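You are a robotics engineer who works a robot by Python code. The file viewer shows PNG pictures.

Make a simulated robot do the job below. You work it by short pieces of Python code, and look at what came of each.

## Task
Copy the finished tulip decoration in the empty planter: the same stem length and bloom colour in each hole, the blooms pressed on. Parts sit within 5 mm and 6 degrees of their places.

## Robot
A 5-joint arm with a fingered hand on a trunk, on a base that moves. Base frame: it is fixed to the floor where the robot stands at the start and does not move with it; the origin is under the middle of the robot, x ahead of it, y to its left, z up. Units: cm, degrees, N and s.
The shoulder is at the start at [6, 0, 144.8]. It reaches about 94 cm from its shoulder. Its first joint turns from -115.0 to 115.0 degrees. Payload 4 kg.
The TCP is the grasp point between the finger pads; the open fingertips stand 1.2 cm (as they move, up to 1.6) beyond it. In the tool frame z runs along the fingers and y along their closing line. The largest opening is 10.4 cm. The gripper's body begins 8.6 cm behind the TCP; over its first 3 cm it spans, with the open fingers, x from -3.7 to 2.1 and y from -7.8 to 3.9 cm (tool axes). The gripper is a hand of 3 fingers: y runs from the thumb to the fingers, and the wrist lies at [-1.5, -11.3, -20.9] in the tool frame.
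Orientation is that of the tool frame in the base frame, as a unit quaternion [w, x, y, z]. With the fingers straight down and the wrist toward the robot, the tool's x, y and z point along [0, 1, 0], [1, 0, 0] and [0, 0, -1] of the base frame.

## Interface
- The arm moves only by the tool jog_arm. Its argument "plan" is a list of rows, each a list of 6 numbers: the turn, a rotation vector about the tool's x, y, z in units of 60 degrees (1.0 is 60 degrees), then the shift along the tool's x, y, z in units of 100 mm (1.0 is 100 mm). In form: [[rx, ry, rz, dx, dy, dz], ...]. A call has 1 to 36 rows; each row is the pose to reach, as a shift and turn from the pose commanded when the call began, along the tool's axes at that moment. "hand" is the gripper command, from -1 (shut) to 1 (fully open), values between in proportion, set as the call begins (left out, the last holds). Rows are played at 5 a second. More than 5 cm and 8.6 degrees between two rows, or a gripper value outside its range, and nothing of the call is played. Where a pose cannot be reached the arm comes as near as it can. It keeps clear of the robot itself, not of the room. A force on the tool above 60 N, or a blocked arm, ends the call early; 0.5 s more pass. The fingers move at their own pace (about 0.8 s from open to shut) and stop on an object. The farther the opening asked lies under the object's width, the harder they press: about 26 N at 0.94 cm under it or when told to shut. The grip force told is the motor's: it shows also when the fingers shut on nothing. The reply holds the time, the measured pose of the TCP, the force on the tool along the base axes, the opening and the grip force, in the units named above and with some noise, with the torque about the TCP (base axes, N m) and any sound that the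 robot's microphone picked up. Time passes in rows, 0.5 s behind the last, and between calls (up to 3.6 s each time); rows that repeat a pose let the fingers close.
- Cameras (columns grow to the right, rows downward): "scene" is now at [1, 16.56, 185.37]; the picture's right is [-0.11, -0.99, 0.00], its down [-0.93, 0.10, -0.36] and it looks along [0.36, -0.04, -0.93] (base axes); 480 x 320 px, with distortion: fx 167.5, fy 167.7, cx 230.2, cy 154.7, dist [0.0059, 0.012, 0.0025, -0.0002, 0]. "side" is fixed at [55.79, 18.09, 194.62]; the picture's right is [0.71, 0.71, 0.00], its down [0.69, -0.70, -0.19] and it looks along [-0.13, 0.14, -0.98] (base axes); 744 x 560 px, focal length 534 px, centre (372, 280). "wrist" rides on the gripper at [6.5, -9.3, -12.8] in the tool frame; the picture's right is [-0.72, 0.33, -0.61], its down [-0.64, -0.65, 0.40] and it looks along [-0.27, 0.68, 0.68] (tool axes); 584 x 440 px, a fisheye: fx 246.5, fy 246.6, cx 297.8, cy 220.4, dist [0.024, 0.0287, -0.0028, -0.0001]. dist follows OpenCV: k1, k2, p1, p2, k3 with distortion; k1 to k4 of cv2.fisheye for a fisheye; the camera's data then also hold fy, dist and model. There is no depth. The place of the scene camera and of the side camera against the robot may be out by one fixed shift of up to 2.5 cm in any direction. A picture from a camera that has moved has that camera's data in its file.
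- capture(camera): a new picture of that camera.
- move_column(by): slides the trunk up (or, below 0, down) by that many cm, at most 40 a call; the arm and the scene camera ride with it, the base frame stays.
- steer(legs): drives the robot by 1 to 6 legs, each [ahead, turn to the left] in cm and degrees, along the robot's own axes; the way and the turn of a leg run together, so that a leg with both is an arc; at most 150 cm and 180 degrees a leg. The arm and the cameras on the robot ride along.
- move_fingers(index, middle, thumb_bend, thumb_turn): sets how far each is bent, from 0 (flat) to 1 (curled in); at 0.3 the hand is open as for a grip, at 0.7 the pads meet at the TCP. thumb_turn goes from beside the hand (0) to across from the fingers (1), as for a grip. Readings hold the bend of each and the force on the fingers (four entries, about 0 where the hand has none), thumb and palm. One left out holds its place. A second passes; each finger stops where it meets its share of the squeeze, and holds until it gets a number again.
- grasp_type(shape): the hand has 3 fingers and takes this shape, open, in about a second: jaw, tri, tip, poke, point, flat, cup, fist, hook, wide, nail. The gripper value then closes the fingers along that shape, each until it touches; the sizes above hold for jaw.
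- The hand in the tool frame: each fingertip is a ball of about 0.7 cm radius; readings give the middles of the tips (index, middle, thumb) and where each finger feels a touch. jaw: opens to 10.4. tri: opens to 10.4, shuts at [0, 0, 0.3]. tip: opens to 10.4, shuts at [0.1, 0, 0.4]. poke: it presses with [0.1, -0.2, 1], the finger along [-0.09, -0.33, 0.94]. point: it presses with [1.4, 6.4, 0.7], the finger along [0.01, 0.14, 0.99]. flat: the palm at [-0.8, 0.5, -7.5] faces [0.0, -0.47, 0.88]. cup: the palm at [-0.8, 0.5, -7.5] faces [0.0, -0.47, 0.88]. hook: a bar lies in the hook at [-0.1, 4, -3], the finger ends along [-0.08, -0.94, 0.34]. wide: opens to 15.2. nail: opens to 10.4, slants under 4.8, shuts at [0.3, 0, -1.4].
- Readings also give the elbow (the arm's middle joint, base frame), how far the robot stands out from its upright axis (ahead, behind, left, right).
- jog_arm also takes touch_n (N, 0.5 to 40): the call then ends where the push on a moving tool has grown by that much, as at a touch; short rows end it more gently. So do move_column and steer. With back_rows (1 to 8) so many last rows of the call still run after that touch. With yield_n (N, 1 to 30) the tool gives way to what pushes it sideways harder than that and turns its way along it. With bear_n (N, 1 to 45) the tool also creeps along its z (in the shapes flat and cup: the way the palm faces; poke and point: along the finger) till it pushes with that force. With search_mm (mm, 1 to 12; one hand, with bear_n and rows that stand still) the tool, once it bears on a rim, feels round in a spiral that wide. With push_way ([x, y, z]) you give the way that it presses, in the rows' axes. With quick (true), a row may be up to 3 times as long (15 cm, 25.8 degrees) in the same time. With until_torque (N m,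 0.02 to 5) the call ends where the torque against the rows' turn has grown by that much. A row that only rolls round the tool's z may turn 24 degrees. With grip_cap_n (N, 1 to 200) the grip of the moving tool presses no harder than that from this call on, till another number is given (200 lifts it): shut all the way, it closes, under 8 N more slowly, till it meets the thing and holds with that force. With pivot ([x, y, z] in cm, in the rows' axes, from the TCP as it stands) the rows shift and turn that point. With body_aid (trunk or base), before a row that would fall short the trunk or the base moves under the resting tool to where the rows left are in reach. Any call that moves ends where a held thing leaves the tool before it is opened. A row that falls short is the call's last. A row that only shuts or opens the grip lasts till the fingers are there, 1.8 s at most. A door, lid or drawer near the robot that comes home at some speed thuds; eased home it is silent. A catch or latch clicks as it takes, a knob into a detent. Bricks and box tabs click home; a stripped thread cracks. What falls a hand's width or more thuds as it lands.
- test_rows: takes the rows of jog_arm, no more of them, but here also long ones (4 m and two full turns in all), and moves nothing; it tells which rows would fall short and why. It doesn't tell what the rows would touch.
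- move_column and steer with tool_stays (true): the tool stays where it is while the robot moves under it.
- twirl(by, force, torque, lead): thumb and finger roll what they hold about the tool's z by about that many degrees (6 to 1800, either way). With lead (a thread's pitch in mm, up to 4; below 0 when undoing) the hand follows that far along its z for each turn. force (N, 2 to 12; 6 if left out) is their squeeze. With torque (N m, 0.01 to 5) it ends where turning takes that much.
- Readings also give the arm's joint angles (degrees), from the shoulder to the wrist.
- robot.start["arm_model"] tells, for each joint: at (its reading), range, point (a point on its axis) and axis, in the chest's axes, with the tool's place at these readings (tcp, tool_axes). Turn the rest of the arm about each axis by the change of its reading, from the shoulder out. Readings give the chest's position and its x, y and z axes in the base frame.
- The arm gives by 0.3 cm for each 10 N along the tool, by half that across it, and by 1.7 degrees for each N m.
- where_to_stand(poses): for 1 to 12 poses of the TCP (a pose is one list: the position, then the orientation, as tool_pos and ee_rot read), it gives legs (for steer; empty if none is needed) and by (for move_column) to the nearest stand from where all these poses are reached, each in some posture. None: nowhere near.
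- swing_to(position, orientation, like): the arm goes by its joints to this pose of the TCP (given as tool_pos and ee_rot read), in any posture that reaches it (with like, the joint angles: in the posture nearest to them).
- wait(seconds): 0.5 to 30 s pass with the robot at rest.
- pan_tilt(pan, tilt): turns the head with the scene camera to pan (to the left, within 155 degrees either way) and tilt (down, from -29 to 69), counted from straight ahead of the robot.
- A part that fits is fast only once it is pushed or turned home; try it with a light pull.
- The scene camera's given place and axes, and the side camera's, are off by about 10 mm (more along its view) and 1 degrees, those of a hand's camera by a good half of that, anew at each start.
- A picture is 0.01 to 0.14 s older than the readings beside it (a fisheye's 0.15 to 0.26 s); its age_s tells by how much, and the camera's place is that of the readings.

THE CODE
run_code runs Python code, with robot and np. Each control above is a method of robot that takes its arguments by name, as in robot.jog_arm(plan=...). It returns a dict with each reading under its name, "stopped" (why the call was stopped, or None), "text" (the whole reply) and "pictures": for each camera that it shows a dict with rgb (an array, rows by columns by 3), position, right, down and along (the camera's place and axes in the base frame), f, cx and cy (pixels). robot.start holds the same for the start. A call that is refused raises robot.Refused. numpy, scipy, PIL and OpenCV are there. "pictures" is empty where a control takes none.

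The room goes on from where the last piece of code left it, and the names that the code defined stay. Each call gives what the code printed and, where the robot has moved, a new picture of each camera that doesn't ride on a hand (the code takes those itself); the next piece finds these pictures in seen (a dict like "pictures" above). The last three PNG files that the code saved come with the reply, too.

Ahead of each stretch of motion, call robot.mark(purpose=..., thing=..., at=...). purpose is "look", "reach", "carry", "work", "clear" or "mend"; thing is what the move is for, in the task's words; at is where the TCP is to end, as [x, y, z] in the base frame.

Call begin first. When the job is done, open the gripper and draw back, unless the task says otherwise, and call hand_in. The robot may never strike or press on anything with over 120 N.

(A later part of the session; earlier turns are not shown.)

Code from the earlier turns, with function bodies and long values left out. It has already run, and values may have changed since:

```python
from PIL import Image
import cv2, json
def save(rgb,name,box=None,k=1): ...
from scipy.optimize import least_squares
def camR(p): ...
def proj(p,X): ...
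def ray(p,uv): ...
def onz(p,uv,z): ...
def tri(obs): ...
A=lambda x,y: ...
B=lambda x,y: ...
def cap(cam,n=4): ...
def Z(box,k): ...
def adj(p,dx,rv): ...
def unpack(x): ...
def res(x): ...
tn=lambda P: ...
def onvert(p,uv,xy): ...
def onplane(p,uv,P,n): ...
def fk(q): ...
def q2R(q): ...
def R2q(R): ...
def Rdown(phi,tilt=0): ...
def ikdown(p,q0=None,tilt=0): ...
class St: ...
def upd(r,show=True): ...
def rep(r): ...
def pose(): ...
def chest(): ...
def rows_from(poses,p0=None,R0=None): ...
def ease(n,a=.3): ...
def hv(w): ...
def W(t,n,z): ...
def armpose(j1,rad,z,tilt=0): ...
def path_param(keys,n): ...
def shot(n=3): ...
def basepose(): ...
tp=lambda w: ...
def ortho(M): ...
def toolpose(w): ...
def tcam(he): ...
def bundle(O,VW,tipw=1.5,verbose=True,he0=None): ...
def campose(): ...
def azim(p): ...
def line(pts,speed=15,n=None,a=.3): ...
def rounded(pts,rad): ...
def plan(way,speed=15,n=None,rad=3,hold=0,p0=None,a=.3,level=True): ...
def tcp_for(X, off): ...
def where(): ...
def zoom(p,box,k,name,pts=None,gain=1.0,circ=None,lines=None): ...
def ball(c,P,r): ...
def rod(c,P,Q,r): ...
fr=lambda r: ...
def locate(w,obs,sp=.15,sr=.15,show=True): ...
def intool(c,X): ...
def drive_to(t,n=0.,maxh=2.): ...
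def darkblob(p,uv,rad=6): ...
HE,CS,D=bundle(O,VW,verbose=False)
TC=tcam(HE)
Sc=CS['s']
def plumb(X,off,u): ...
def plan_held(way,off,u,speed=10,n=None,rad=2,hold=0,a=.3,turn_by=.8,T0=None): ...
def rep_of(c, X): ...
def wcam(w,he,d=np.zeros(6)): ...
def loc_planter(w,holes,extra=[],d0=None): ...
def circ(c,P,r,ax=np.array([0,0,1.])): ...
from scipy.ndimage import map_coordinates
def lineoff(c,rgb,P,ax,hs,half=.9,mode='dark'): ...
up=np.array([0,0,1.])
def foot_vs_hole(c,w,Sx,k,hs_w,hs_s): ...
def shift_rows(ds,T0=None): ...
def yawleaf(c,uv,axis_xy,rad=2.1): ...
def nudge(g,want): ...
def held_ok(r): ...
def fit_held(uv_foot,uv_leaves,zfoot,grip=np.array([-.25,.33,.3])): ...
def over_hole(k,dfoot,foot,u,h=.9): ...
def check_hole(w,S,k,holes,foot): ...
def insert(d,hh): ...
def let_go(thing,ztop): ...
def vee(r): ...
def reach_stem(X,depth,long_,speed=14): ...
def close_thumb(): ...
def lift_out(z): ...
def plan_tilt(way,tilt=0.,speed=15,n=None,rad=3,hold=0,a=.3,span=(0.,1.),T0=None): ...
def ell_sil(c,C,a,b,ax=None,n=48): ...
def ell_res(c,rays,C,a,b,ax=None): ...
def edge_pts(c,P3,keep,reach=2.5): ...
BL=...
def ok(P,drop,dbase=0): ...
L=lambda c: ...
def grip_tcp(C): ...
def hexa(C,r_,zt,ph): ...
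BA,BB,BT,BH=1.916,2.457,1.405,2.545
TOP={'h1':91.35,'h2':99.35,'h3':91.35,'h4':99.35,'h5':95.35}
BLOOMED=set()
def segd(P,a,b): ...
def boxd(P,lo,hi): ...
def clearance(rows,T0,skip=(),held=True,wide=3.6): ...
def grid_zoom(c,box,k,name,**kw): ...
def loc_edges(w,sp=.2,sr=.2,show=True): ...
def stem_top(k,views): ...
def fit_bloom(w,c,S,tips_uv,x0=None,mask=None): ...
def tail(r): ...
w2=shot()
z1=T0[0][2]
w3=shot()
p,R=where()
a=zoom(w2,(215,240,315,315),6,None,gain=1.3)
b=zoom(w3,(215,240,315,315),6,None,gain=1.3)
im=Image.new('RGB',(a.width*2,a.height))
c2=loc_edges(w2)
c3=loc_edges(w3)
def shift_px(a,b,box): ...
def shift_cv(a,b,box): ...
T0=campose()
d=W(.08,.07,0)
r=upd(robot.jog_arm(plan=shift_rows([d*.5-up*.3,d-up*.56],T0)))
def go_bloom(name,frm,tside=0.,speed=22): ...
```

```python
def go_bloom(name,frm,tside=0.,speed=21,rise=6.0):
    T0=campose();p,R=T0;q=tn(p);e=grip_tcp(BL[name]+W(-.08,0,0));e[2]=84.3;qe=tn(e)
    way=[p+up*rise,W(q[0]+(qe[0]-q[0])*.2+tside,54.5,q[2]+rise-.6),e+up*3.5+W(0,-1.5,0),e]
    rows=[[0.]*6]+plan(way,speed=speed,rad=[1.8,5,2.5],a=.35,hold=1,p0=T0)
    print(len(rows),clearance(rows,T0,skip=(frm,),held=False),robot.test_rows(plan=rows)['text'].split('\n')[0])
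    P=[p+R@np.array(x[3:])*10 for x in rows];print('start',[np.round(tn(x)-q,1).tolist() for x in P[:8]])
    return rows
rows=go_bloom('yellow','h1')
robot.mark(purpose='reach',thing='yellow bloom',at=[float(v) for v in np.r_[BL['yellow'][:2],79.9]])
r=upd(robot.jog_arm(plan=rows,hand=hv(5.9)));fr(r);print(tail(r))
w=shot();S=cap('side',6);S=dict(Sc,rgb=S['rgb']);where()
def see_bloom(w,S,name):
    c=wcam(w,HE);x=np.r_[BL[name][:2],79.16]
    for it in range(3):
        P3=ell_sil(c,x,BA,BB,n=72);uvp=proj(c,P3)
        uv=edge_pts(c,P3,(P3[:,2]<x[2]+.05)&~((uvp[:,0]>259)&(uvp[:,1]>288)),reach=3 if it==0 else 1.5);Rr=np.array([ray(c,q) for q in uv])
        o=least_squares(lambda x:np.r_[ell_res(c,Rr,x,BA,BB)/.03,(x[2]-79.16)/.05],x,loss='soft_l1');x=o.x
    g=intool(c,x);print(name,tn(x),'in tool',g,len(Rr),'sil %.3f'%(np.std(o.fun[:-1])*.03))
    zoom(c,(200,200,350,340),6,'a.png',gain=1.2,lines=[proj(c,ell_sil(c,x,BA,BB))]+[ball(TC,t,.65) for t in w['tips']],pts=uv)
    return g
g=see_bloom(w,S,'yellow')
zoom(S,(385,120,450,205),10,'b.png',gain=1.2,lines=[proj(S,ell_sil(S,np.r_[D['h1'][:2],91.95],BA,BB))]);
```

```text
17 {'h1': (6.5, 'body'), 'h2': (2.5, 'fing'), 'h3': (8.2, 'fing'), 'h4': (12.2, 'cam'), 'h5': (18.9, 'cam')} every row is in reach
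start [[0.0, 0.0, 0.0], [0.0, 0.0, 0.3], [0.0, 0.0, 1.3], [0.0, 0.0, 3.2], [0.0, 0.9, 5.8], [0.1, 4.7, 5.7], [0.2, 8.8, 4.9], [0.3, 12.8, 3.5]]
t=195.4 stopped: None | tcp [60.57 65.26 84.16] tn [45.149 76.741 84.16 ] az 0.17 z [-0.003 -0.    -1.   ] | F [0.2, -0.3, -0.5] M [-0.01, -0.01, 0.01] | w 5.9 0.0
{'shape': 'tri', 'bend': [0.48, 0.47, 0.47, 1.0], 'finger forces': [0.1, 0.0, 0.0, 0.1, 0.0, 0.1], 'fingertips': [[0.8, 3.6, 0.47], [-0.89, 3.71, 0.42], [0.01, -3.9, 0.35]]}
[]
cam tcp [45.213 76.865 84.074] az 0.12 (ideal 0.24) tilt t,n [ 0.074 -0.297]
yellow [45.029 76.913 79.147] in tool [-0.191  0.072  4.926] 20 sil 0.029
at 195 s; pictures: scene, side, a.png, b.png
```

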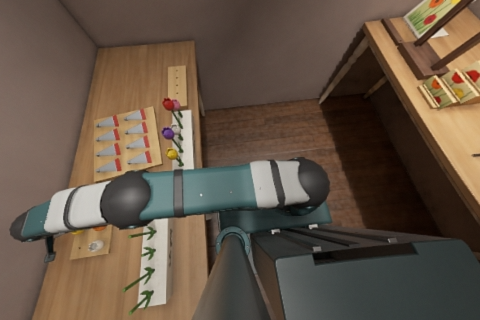

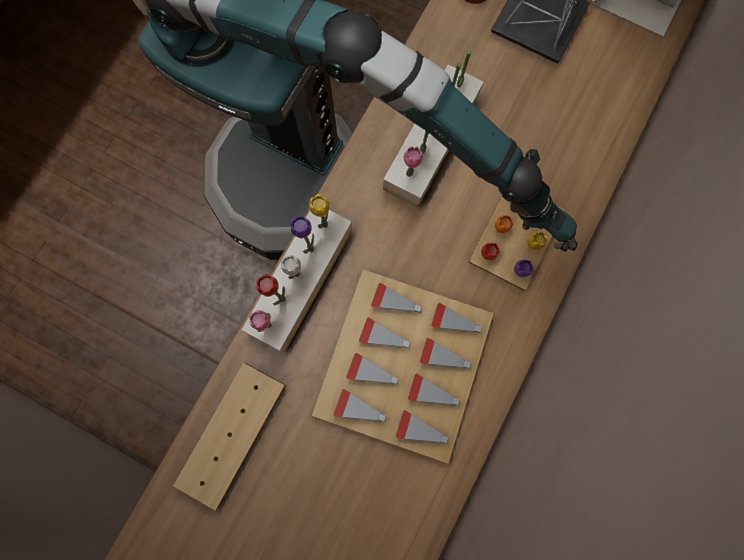

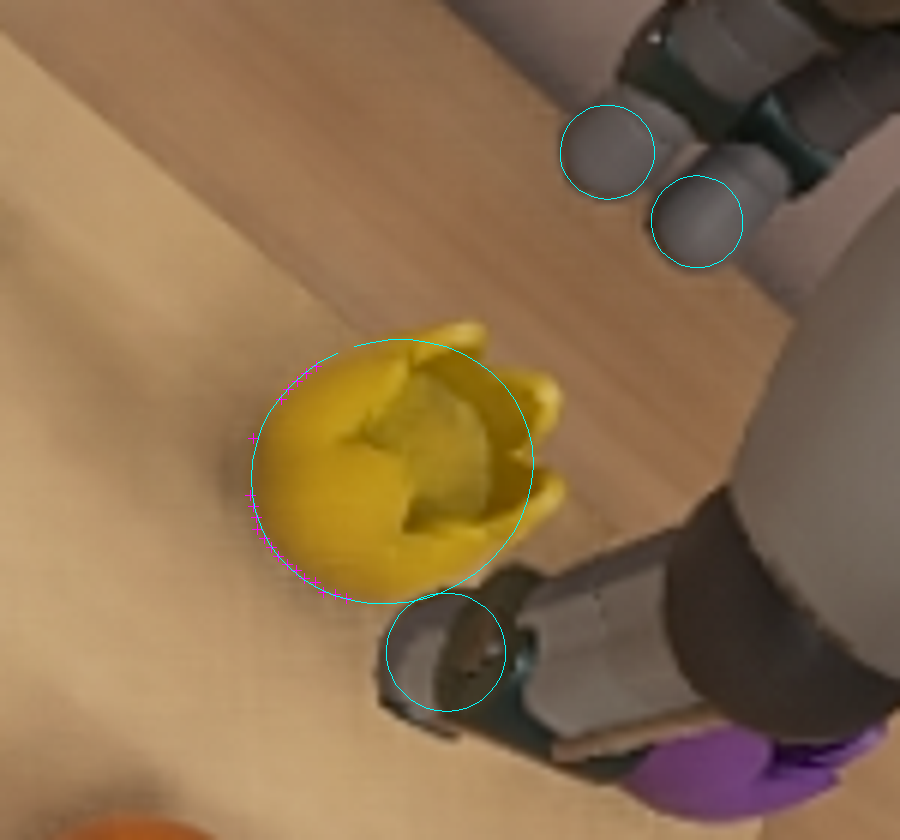

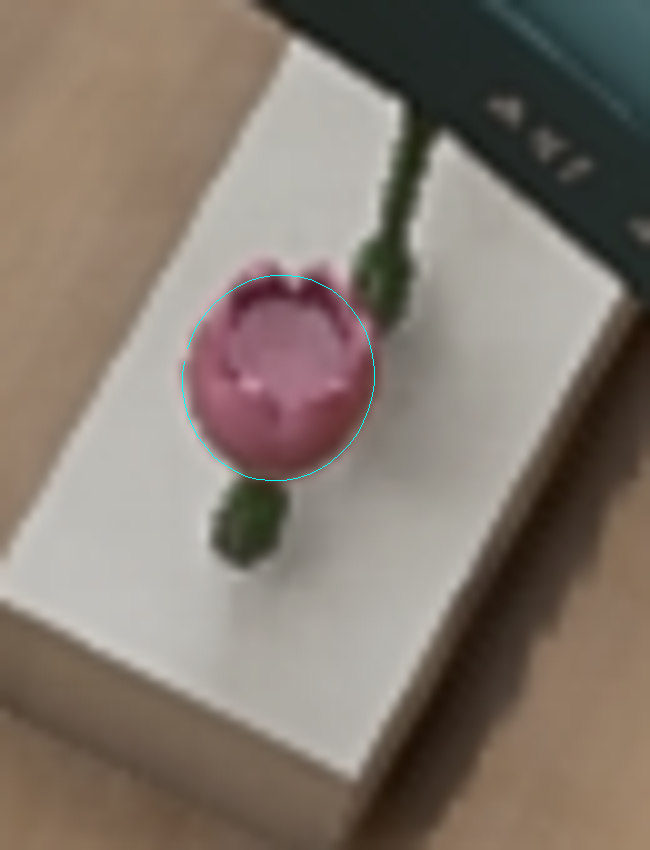

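```python
def take_bloom(g):
    T0=campose();p,R=T0
    d=R@np.array([g[0]+.02,g[1]+.05,0]);d[2]=79.88-p[2]
    r=upd(robot.jog_arm(plan=plan([p+d*[1,1,.35],p+d],n=4,rad=.8,a=.4,p0=T0)))
    if r['stopped']: print(tail(r));return r
    r=upd(robot.jog_arm(plan=[[0,0,0,0,0,0]],hand=-1,grip_cap_n=16));fr(r);print(tail(r));where()
    w=shot();zoom(w,(220,180,380,340),5,'a.png',gain=1.3,lines=[ball(TC,t,.65) for t in w['tips']]+[proj(TC,ell_sil(TC,np.array([-.03,-.07,.68]),BA,BB))]);return r
r=take_bloom(g)
T0=campose();p,R=T0
rows=plan([p+up*7.5,W(46.5,63,97)],speed=21,rad=[4.5],a=.35,p0=T0)
print(len(rows),clearance(rows,T0),robot.test_rows(plan=rows)['text'].split('\n')[0])
```

```text
t=196.7 stopped: None | tcp [60.73 65.13 79.85] tn [44.978 76.857 79.85 ] az 0.17 z [ 0.004 -0.001 -1.   ] | F [-0.2, 0.5, 0.2] M [-0.02, 0.02, -0.01] | w 5.9 0.0
t=198.2 stopped: None | tcp [60.73 65.15 79.9 ] tn [44.997 76.863 79.9  ] az 0.17 z [ 0.006  0.001 -1.   ] | F [-0.6, -0.2, 0.4] M [-0.01, 0.02, -0.02] | w 2.95 16.2
{'mean force': [0.2, -0.11, 0.23], 'shape': 'tri', 'bend': [0.59, 0.59, 0.58, 1.0], 'finger forces': [5.5, 4.5, 0.0, 0.0, 10.1, 0.1], 'fingertips': [[0.85, 2.11, 0.42], [-0.78, 2.25, 0.39], [-0.01, -2.41, 0.26]], 'touch': [[0.73, 1.65, 0.45], [-0.75, 1.71, 0.44], [-0.11, -1.86, 0.35]]}
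[]
cam tcp [44.974 76.914 79.986] az 0.10 (ideal 0.06) tilt t,n [-0.049  0.252]
9 {'h1': (10.0, 'arm'), 'h2': (7.8, 'arm'), 'h3': (14.3, 'fing'), 'h4': (13.2, 'cam'), 'h5': (19.6, 'cam')} every row is in reach
at 198 s; pictures: scene, side, a.png
```

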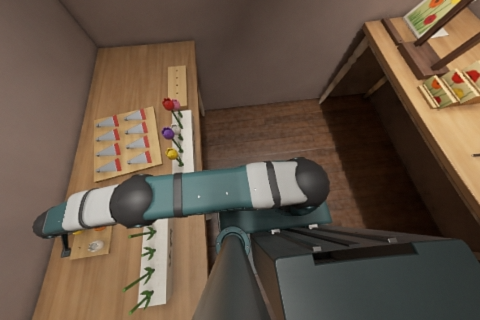

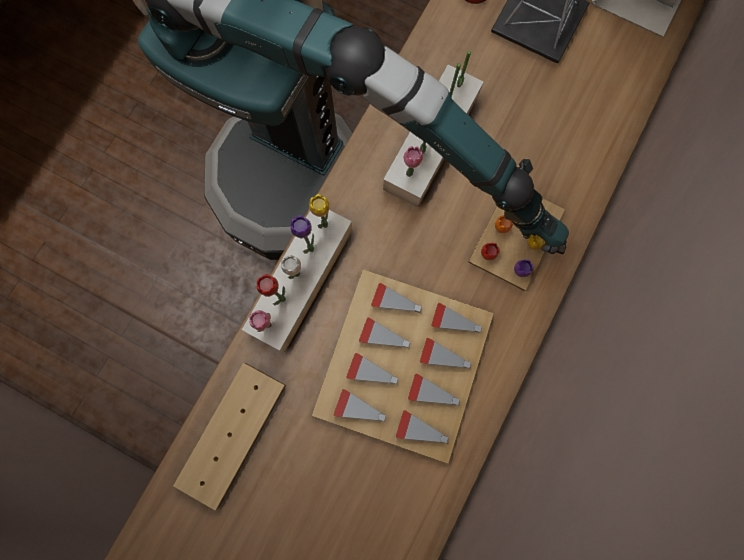

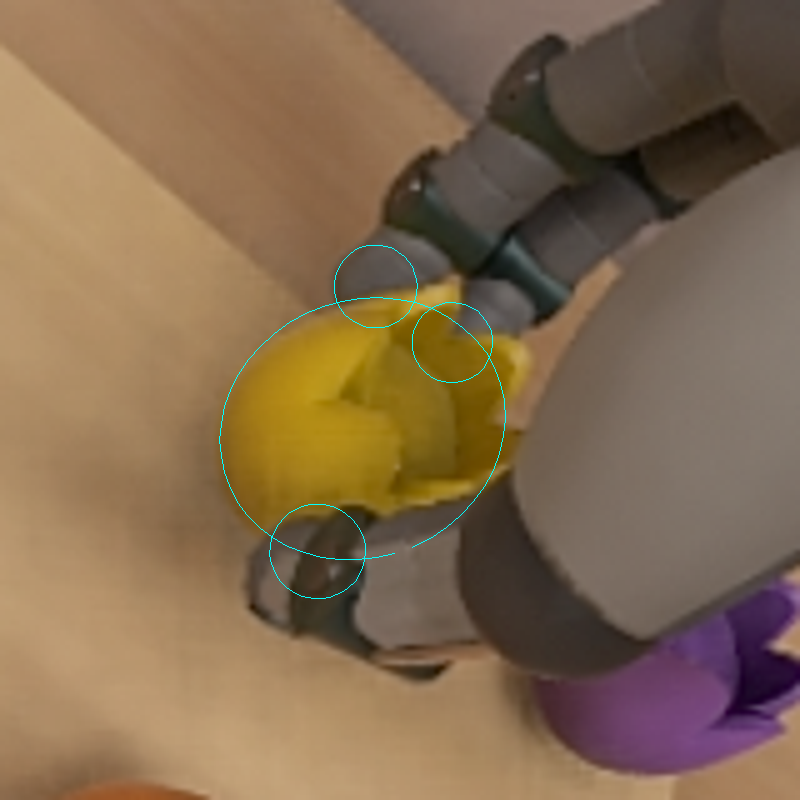

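```python
for db in (12,13,14,15,16,17):
    Pp=np.r_[BL['purple'][:2],79.9];cp,Rc=chest();sh=cp+Rc@np.array([6,0,0])+W(db,0,0);rad=np.sqrt(np.sum((Pp-sh)[:2]**2)-1.5**2)-11.3
    print(db,[ok(np.r_[D['h5'][:2],z],0,db)[:5] for z in (96,98,100.5)],ok(Pp,0,db)[:5],'wrist dist %.1f'%np.hypot(rad,sh[2]-100.8))
```

```text
12 ['every', 'every', 'every'] every wrist dist 68.4
13 ['every', 'every', 'every'] every wrist dist 68.6
14 ['every', 'every', 'every'] every wrist dist 68.8
15 ['every', 'every', 'every'] every wrist dist 69.1
16 ['every', 'every', 'every'] every wrist dist 69.3
17 ['every', 'every', 'every'] every wrist dist 69.6
at 198 s; pictures: scene, side
```

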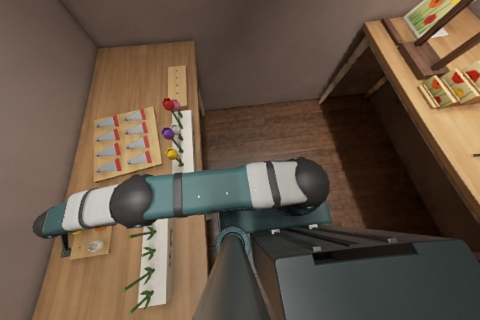

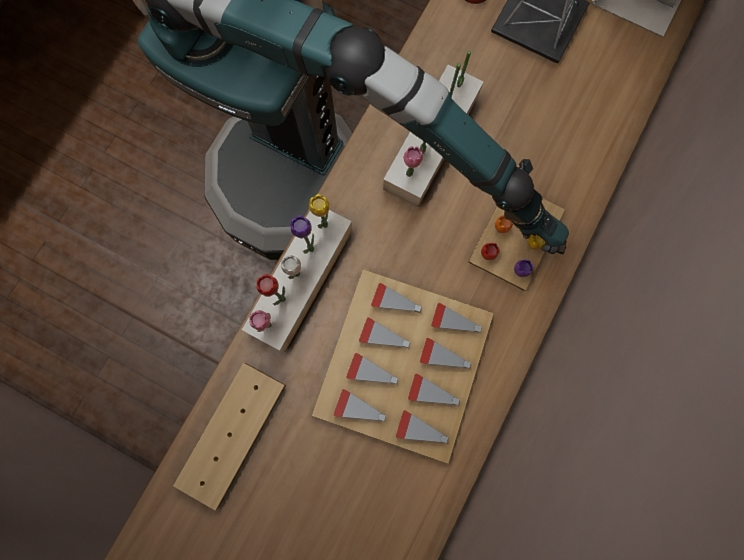

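```python
print([[ok(W(t_,n_,100.5),0,13.2)[:5] for t_ in (65,66.5,68)] for n_ in (49,53,57)])
robot.mark(purpose='carry',thing='yellow bloom',at=[float(v) for v in np.r_[D['h5'][:2],96.7]])
r=upd(robot.jog_arm(plan=rows));fr(r)
if r['finger forces'][4]>8 and not r['stopped']:
    r=upd(robot.steer(legs=[[-13.8,0.]]));fr(r);print(basepose())
w=shot();S=cap('side',6);S=dict(Sc,rgb=S['rgb']);where()
zb=Z((250,222),12);grid_zoom(w,(250,222,340,302),12,'a.png',gain=1.1)
T0=campose();e=np.r_[D['h5'][:2],100.0]
rows=plan([W(67,55,101),e],speed=17,rad=[5],a=.35,hold=1,p0=T0)
print(len(rows),clearance(rows,T0),robot.test_rows(plan=rows)['text'].split('\n')[0])
```

```text
[['every', 'every', 'every'], ['every', 'every', 'every'], ['every', 'every', 'every']]
t=200.4 stopped: None | tcp [47.09 62.49 97.07] tn [46.361 63.033 97.07 ] az 1.47 z [ 0.003  0.    -1.   ] | F [0.0, -0.1, -0.1] M [-0.01, 0.02, -0.01] | w 2.83 11.5
{'shape': 'tri', 'bend': [0.6, 0.59, 0.58, 1.0], 'finger forces': [6.3, 5.9, 0.0, 0.0, 11.6, 0.0], 'fingertips': [[0.92, 2.01, 0.42], [-0.88, 2.09, 0.41], [-0.01, -2.41, 0.26]], 'touch': [[0.9, 1.59, 0.33], [-0.72, 1.69, 0.39], [-0.13, -1.9, 0.41]]}
t=202.0 stopped: None | tcp [43.16 75.73 97.01] tn [60.172 63.065 97.01 ] az 1.47 z [ 0.002 -0.001 -1.   ] | F [-0.2, 0.1, 0.5] M [0.0, -0.03, -0.02] | w 2.85 11.2
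{'shape': 'tri', 'bend': [0.59, 0.59, 0.58, 1.0], 'finger forces': [6.8, 5.3, 0.0, 0.0, 11.1, 0.1], 'fingertips': [[0.84, 2.14, 0.5], [-0.88, 2.09, 0.41], [0.11, -2.39, 0.27]], 'touch': [[0.69, 1.6, 0.39], [-0.68, 1.72, 0.44], [-0.02, -1.87, 0.43]]}
(np.float64(63.16299076951686), np.float64(0.1396318370866286), np.float64(-0.1726424211028359))
cam tcp [60.143 63.104 97.034] az 1.43 (ideal 1.35) tilt t,n [-0.039 -0.064]
11 {'h1': (17.0, 'fing'), 'h2': (12.7, 'fing'), 'h3': (11.1, 'fing'), 'h4': (2.5, 'fing'), 'h5': (1.6, 'bloom')} every row is in reach
at 202 s; pictures: scene, side, a.png
```

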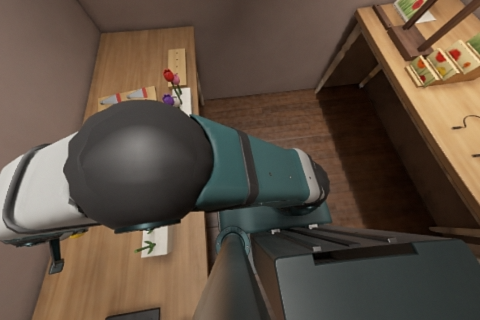

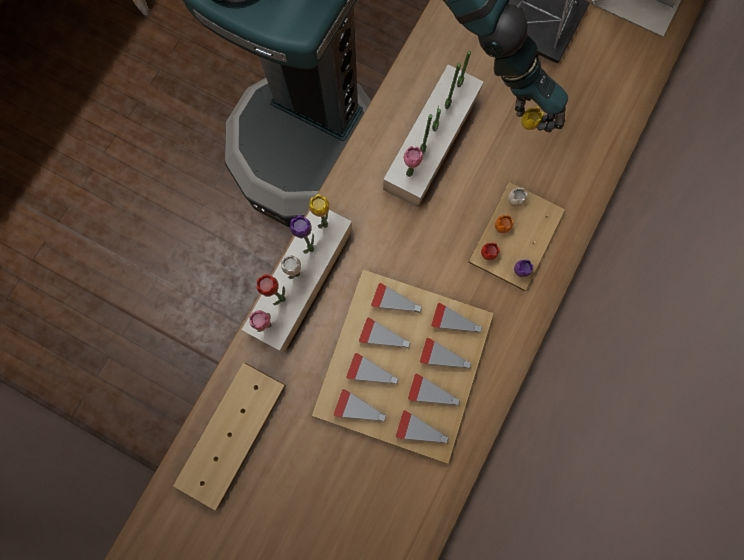

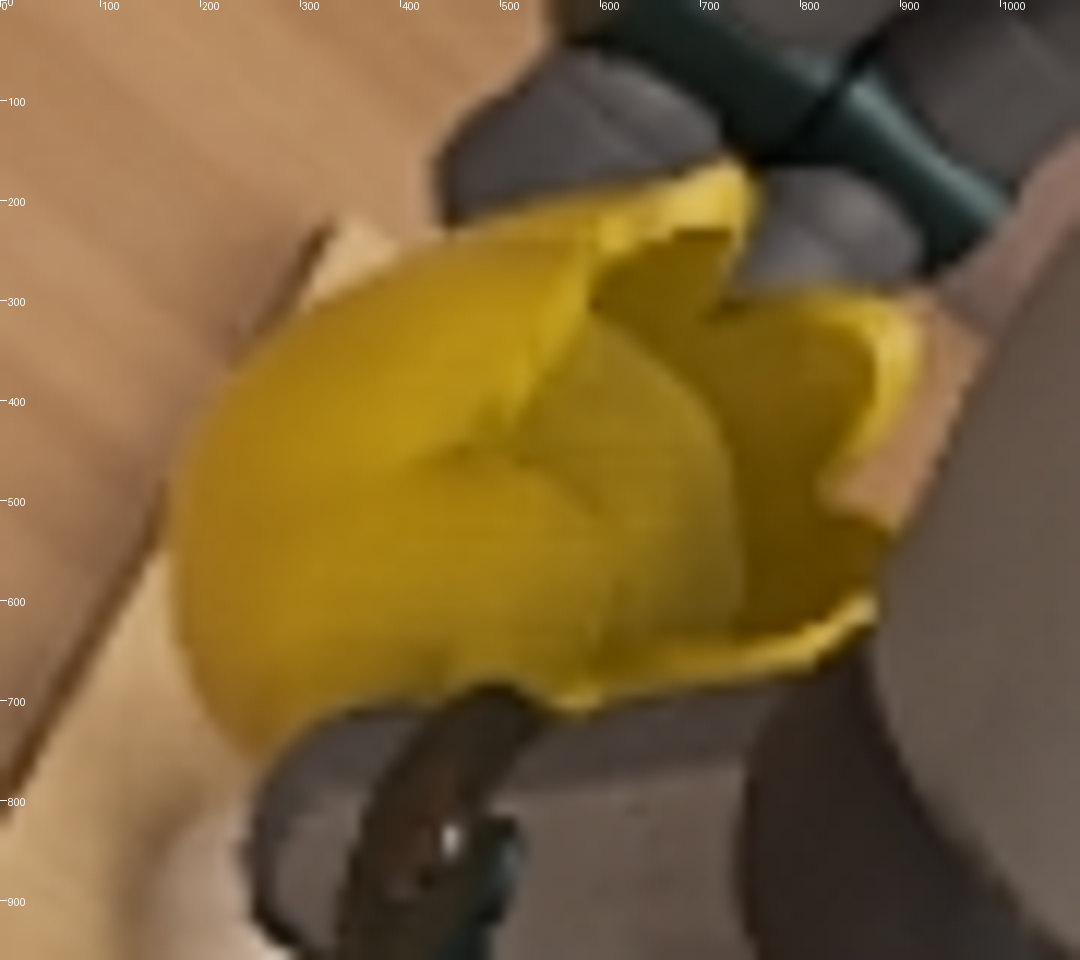

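```python
Sfree=dict(Sc,rgb=cap('side',10)['rgb'])
zoom(Sfree,(400,40,490,185),7,'b.png',gain=1.2,lines=sum([rod(Sfree,D[k],np.r_[D[k][:2],TOP[k]],.35) for k in ('h2','h3','h4','h5')],[]))
r=upd(robot.jog_arm(plan=rows));fr(r);print(tail(r))
w=shot();S=dict(Sc,rgb=cap('side',6)['rgb']);where()
c=loc_edges(w)
zoom(c,(150,190,360,370),5,'c.png',gain=1.1,lines=rod(c,D['h5'],np.r_[D['h5'][:2],TOP['h5']],.35),pts=proj(c,[D['pFL'],D['pBL']]))
grid_zoom(w,(250,222,340,302),12,'a.png',gain=1.1)
```

```text
t=204.3 stopped: None | tcp [24.1  78.2  99.94] tn [68.004 45.514 99.94 ] az 11.74 z [ 0.007  0.003 -1.   ] | F [-0.7, 0.3, 0.0] M [0.03, 0.01, 0.01] | w 2.92 11.5
{'shape': 'tri', 'bend': [0.59, 0.59, 0.58, 1.0], 'finger forces': [5.9, 5.9, 0.0, 0.0, 11.1, 0.1], 'fingertips': [[0.92, 2.05, 0.36], [-0.81, 2.02, 0.29], [0.01, -2.39, 0.27]], 'touch': [[0.68, 1.62, 0.47], [-0.69, 1.69, 0.39], [-0.05, -1.9, 0.41]]}
[]
cam tcp [ 67.972  45.601 100.   ] az 11.70 (ideal 11.67) tilt t,n [0.057 0.188]
edges 137 shift [-0.155 -0.095 -0.017] rot [ 0.441 -0.059 -0.153] res px 0.12
at 204 s; pictures: scene, side, b.png, c.png, a.png
```

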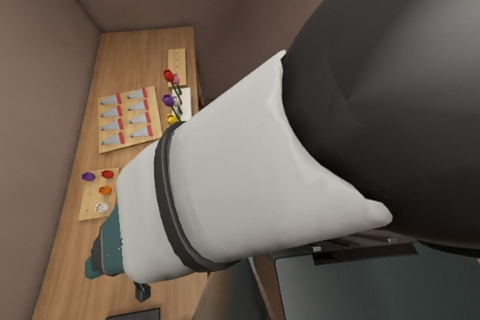

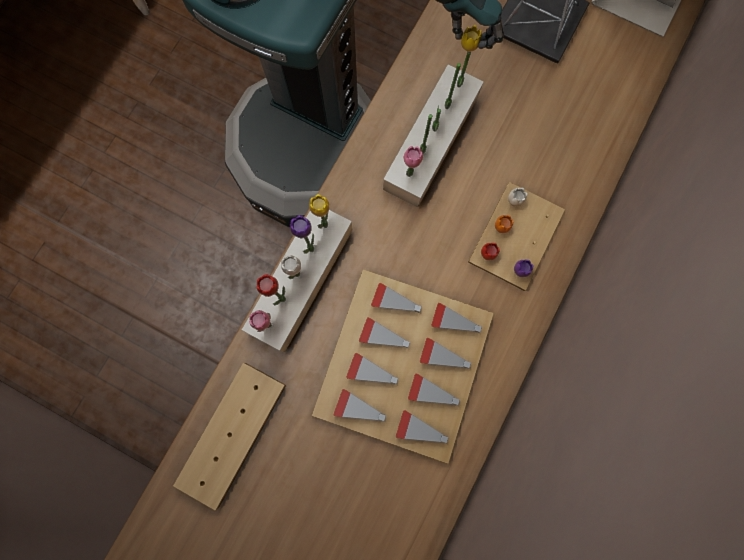

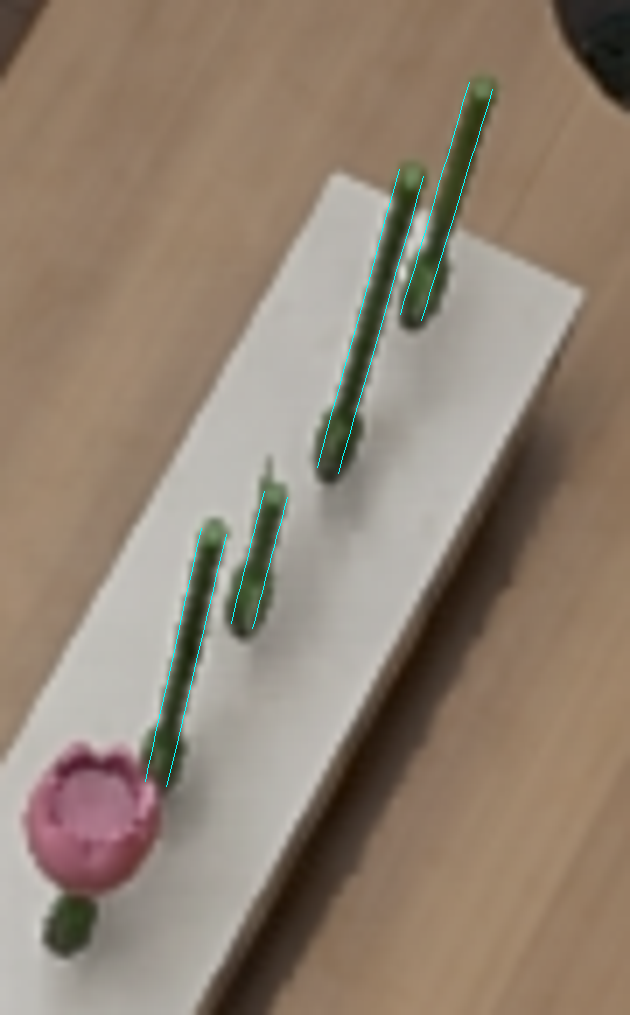

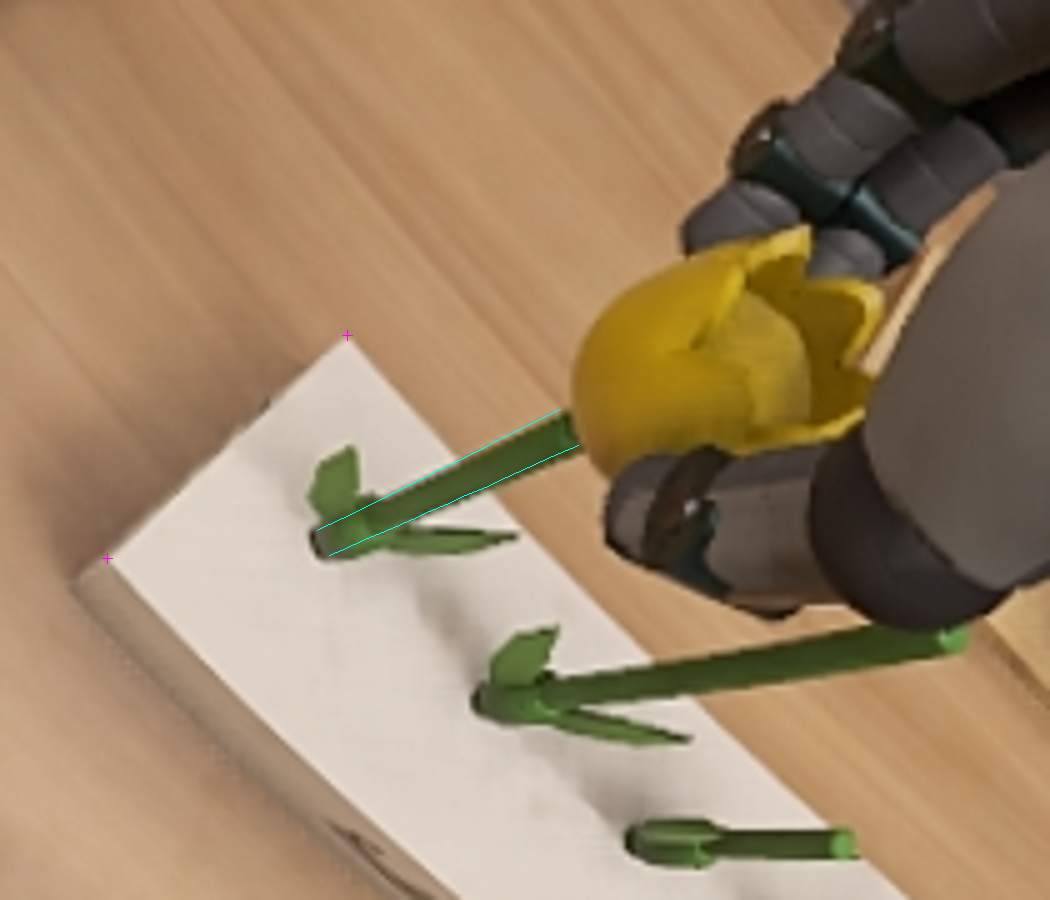

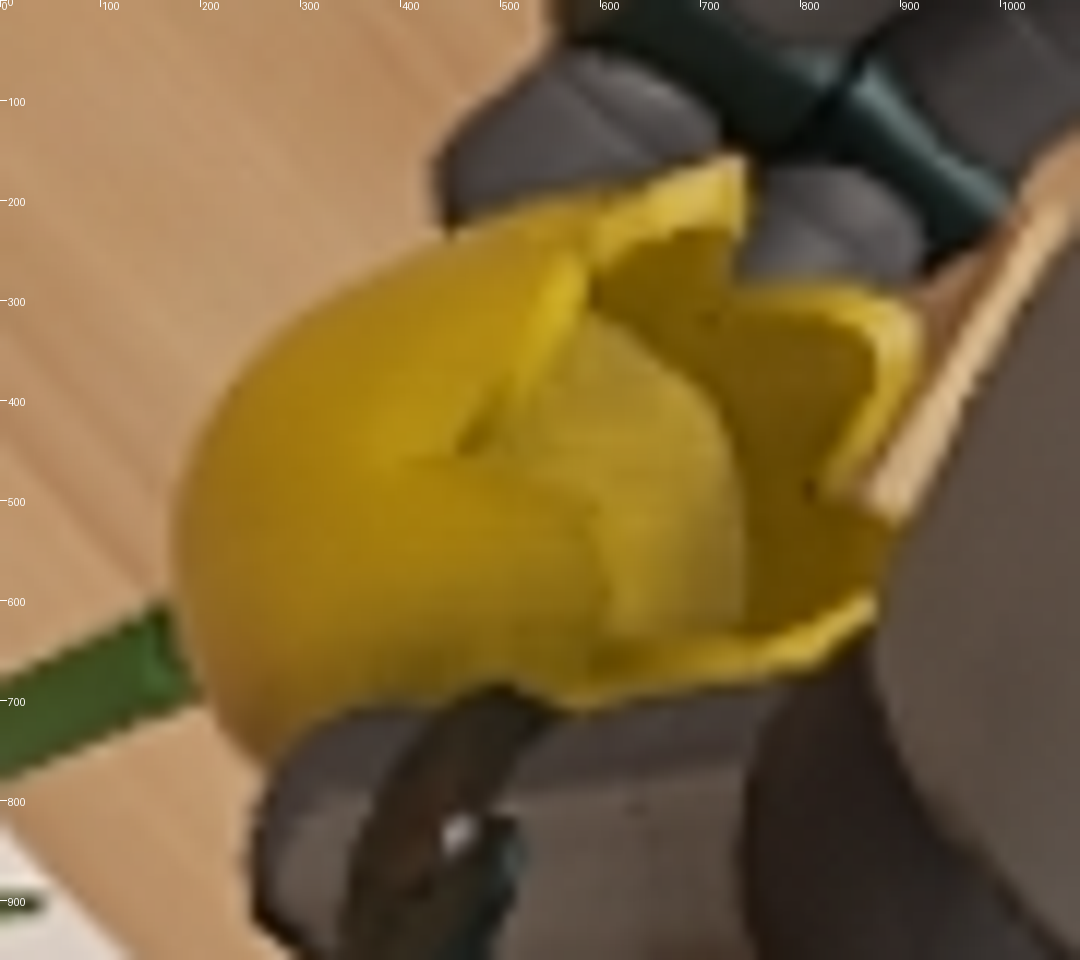

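```python
C,u,xb=fit_bloom(w,c,S,[zb(*q) for q in [(728,180),(900,325),(800,652),(603,565),(575,255)]])
Xs=stem_top('h5',[(c,np.linspace(8.5,11.3,6)),(Sfree,np.linspace(8.5,11.5,6))]);g=intool(c,Xs);print('stem top',tn(Xs),'tool',g,'mouth',C+u*2.0)
print('by the top face',intool(c,onz(c,zb(190,650),TOP['h5'])))
p,R=c['T'];us=proj(S,Xs)[0].astype(int);zoom(S,(us[0]-15,us[1]-28,us[0]+20,us[1]+15),18,'b.png',gain=1.2,lines=[proj(S,ell_sil(S,p+R@C,BA,BB,R@u))]+rod(S,D['h5'],Xs,.35));
```

```text
centre [-0.051 -0.218  0.605] lean [-2.077  0.284] yaw 58 n 22 12 sil 0.017 side -0.09 tips [ 0.1  0.2  0.3 -0.4 -0.   0.4  0.2 -4.  -0.1  1.2]
   [-0.13 -0.11 -0.11 -0.11 -0.11 -0.1 ] [0.939 0.343]
   [-0.08 -0.04 -0.04 -0.03 -0.05 -0.05] [-0.191 -0.982]
stem top [67.875 45.691 95.35 ] tool [-0.01   0.156  4.634] mouth [-0.124 -0.208  2.604]
by the top face [-0.052  0.177  4.634]
at 204 s; pictures: a.png, b.png
```

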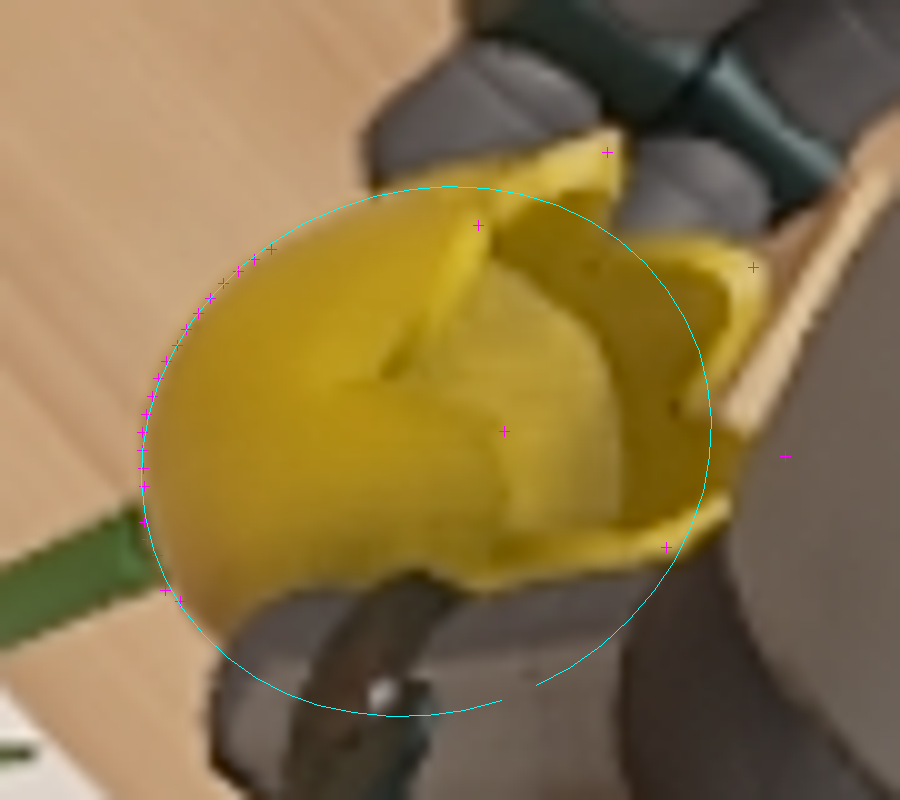

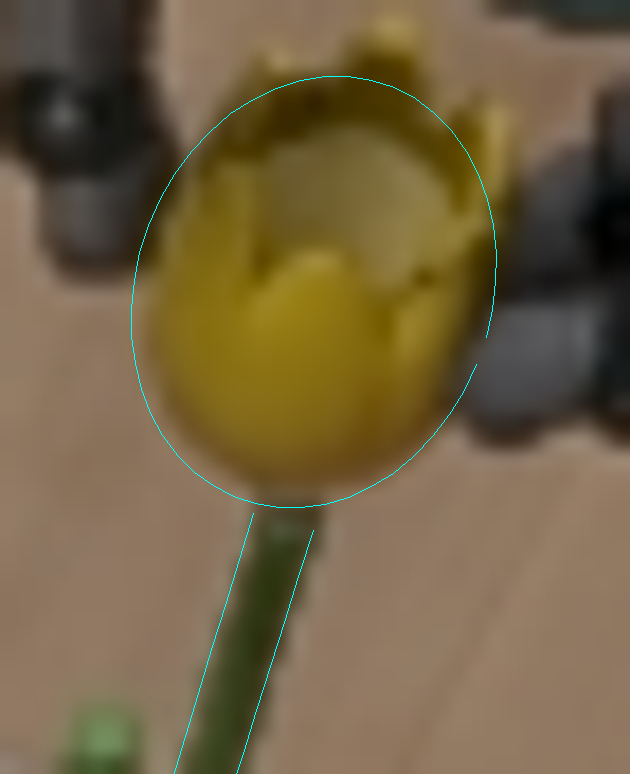

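```python
def press(g,mouth,thing,k):
    T0=campose();p,R=T0;d=R@np.r_[(g-mouth)[:2],0];gap=g[2]-mouth[2]
    robot.mark(purpose='work',thing=thing,at=[float(v) for v in p+d-up*(gap+1.35)])
    ds=[d*.6-up*.25,d-up*.7,d-up*1.15,d-up*(gap-.45)]+[d-up*h for h in np.arange(gap-.1,gap+2.35,.28)]
    r=upd(robot.jog_arm(plan=shift_rows(ds,T0),touch_n=6));fr(r);print(tail(r))
    w=shot();p2,R=where();print('down on the stem by',p[2]-p2[2]-gap)
    zoom(w,(190,205,360,335),6,'a.png',gain=1.2,lines=[proj(TC,ell_sil(TC,C,BA,BB,u))]);return r,w
r,w=press(np.array([-.03,.14,4.63]),C+u*2.0,'yellow bloom','h5')
```

```text
t=207.3 stopped: stopped in row 13: the force on the tool changed by as much as was asked; the commanded pose now lies on the row's line, as far along as the tool got | tcp [24.55 78.45 96.81] tn [68.114 46.017 96.81 ] az 11.74 z [ 0.004  0.002 -1.   ] | F [0.2, -0.3, 1.7] M [0.05, -0.04, -0.03] | w 2.93 16.4
{'shape': 'tri', 'bend': [0.6, 0.6, 0.58, 1.0], 'finger forces': [8.4, 8.1, 0.0, 0.0, 15.0, 0.0], 'fingertips': [[0.81, 1.96, 0.34], [-0.81, 2.02, 0.29], [0.01, -2.39, 0.27]], 'touch': [[0.7, 1.59, 0.37], [-0.66, 1.65, 0.31], [-0.09, -1.92, 0.3]]}
["heard: snap\nstopped in row 13: the force on the tool changed by as much as was asked; the commanded pose now lies on the row's line, as far along as the tool got"]
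cam tcp [68.255 45.966 96.646] az 11.66 (ideal 11.92) tilt t,n [0.206 0.229]
down on the stem by 1.328096152288357
at 207 s; pictures: scene, side, a.png
```

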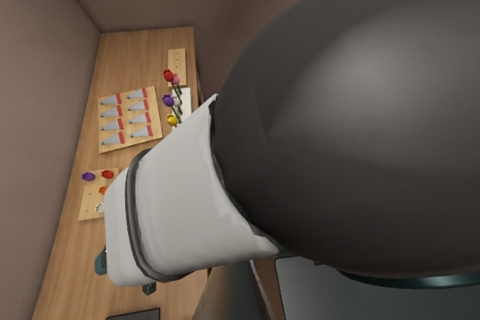

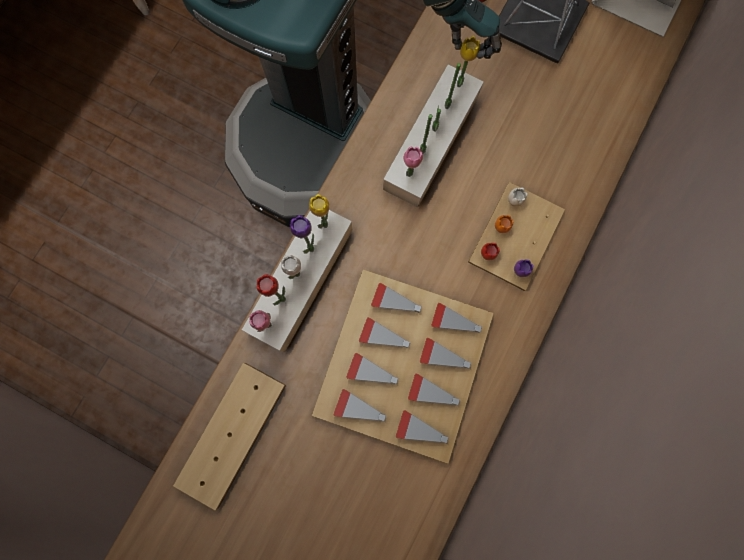

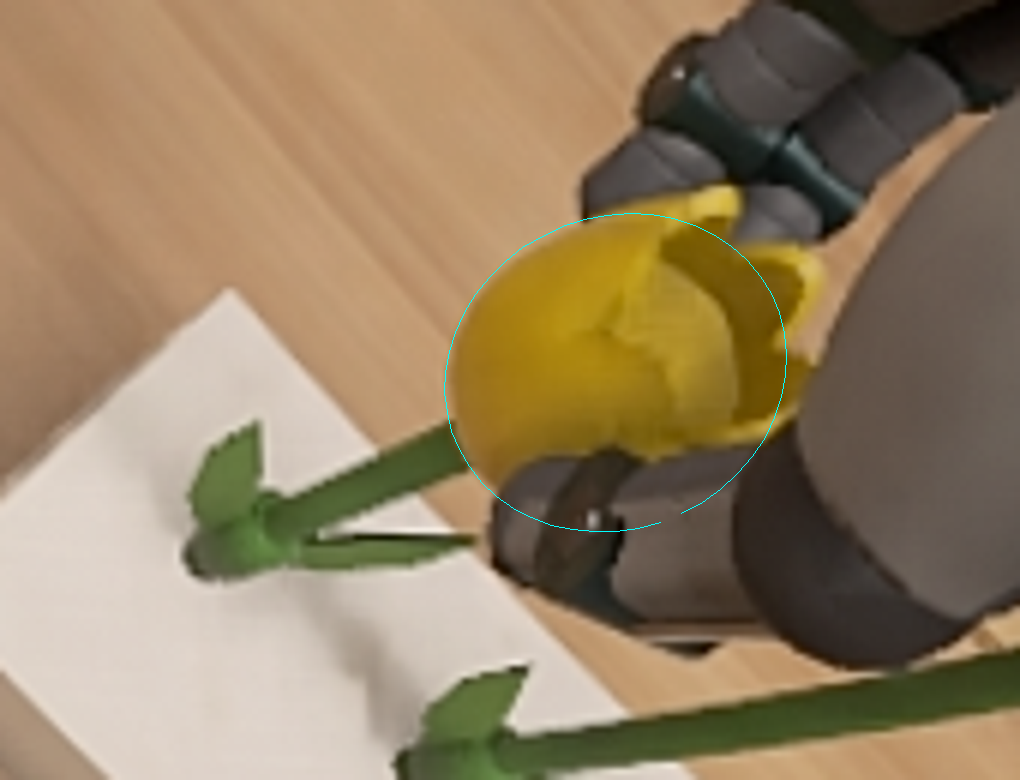

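```python
c_h=c;c=loc_edges(w);z6=Z((190,205),6);z5=Z((150,190),5)
def leafyaw(c,uvs):
    A,B=[onz(c,q,79.03+10.6) for q in uvs];e=tn(A)-tn(B);return np.round(np.degrees(np.arctan2(e[1],e[0])),1),round(float(np.hypot(*e[:2])),2),np.round(tn((A+B)/2),2)
print('h5 before',leafyaw(c_h,[z5(355,446),z5(519,537)]),'after',leafyaw(c,[z6(259,421),z6(478,540)]))
print('h4',leafyaw(c_h,[z5(558,626),z5(692,739)]))
S=dict(Sc,rgb=cap('side',6)['rgb'])
Xs=stem_top('h5',[(c,np.linspace(6.8,9.0,6)),(S,np.linspace(7,9.0,5))]);print(tn(Xs-D['h5']))
p,R=c['T'];print(tn(p+R@np.array([-.05,-.15,.55])-D['h5']))
```

```text
edges 128 shift [-0.16  -0.072  0.052] rot [ 0.202 -0.123  0.057] res px 0.11
h5 before (np.float64(-19.0), 4.15, array([67.89, 45.72, 89.63])) after (np.float64(-20.1), 4.18, array([67.95, 45.81, 89.63]))
h4 (np.float64(-3.9), 4.23, array([61.88, 45.69, 89.63]))
   [-0.1  -0.04 -0.02 -0.02 -0.01 -0.01] [0.928 0.372]
   [ 0.48  0.14 -0.05 -0.04  0.  ] [-0.191 -0.982]
[-0.024  0.001 12.422]
[-0.001  0.146 13.219]
at 207 s; pictures: none, as the robot has not moved
```

```python
BLOOMED.add('h5')
rows=go_bloom('white','h5',tside=1.5)
cl=clearance(rows,campose(),skip=('h5',),held=False)
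if min(v[0] for v in cl.values())>=1.8:
    robot.mark(purpose='reach',thing='white bloom',at=[float(v) for v in np.r_[BL['white'][:2],79.9]])
    r=upd(robot.jog_arm(plan=rows,hand=hv(5.9)));fr(r);print(tail(r))
    w=shot();S=dict(Sc,rgb=cap('side',6)['rgb']);where()
    g=see_bloom(w,S,'white')
    zoom(S,(400,25,500,185),6,'b.png',gain=1.2,lines=[proj(S,ell_sil(S,np.r_[D[k][:2],TOP[k]+.65],BA,BB)) for k in BLOOMED]);
```

```text
18 {'h1': (12.0, 'neck'), 'h2': (7.3, 'arm'), 'h3': (9.5, 'fing'), 'h4': (2.8, 'fing'), 'h5': (6.5, 'body')} every row is in reach
start [[0.0, 0.0, 0.0], [0.0, 0.0, 0.2], [0.0, 0.0, 1.1], [0.0, 0.0, 2.8], [-0.1, 0.3, 5.3], [-0.7, 3.4, 5.8], [-1.8, 7.1, 5.1], [-3.7, 10.1, 3.5]]
t=211.9 stopped: None | tcp [51.   69.52 84.27] tn [51.974 68.795 84.27 ] az -5.22 z [-0.005 -0.006 -1.   ] | F [0.2, 0.2, 0.2] M [0.0, -0.03, 0.01] | w 5.79 0.2
{'shape': 'tri', 'bend': [0.47, 0.47, 0.48, 1.0], 'finger forces': [0.1, 0.0, 0.1, 0.0, 0.0, 0.0], 'fingertips': [[0.81, 3.65, 0.44], [-0.69, 3.64, 0.43], [0.02, -3.79, 0.24]]}
[]
cam tcp [52.125 68.875 84.278] az -5.32 (ideal -5.32) tilt t,n [-0.074 -0.275]
white [52.033 69.076 79.163] in tool [-0.064  0.232  5.114] 22 sil 0.045
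at 212 s; pictures: scene, side, a.png, b.png
```

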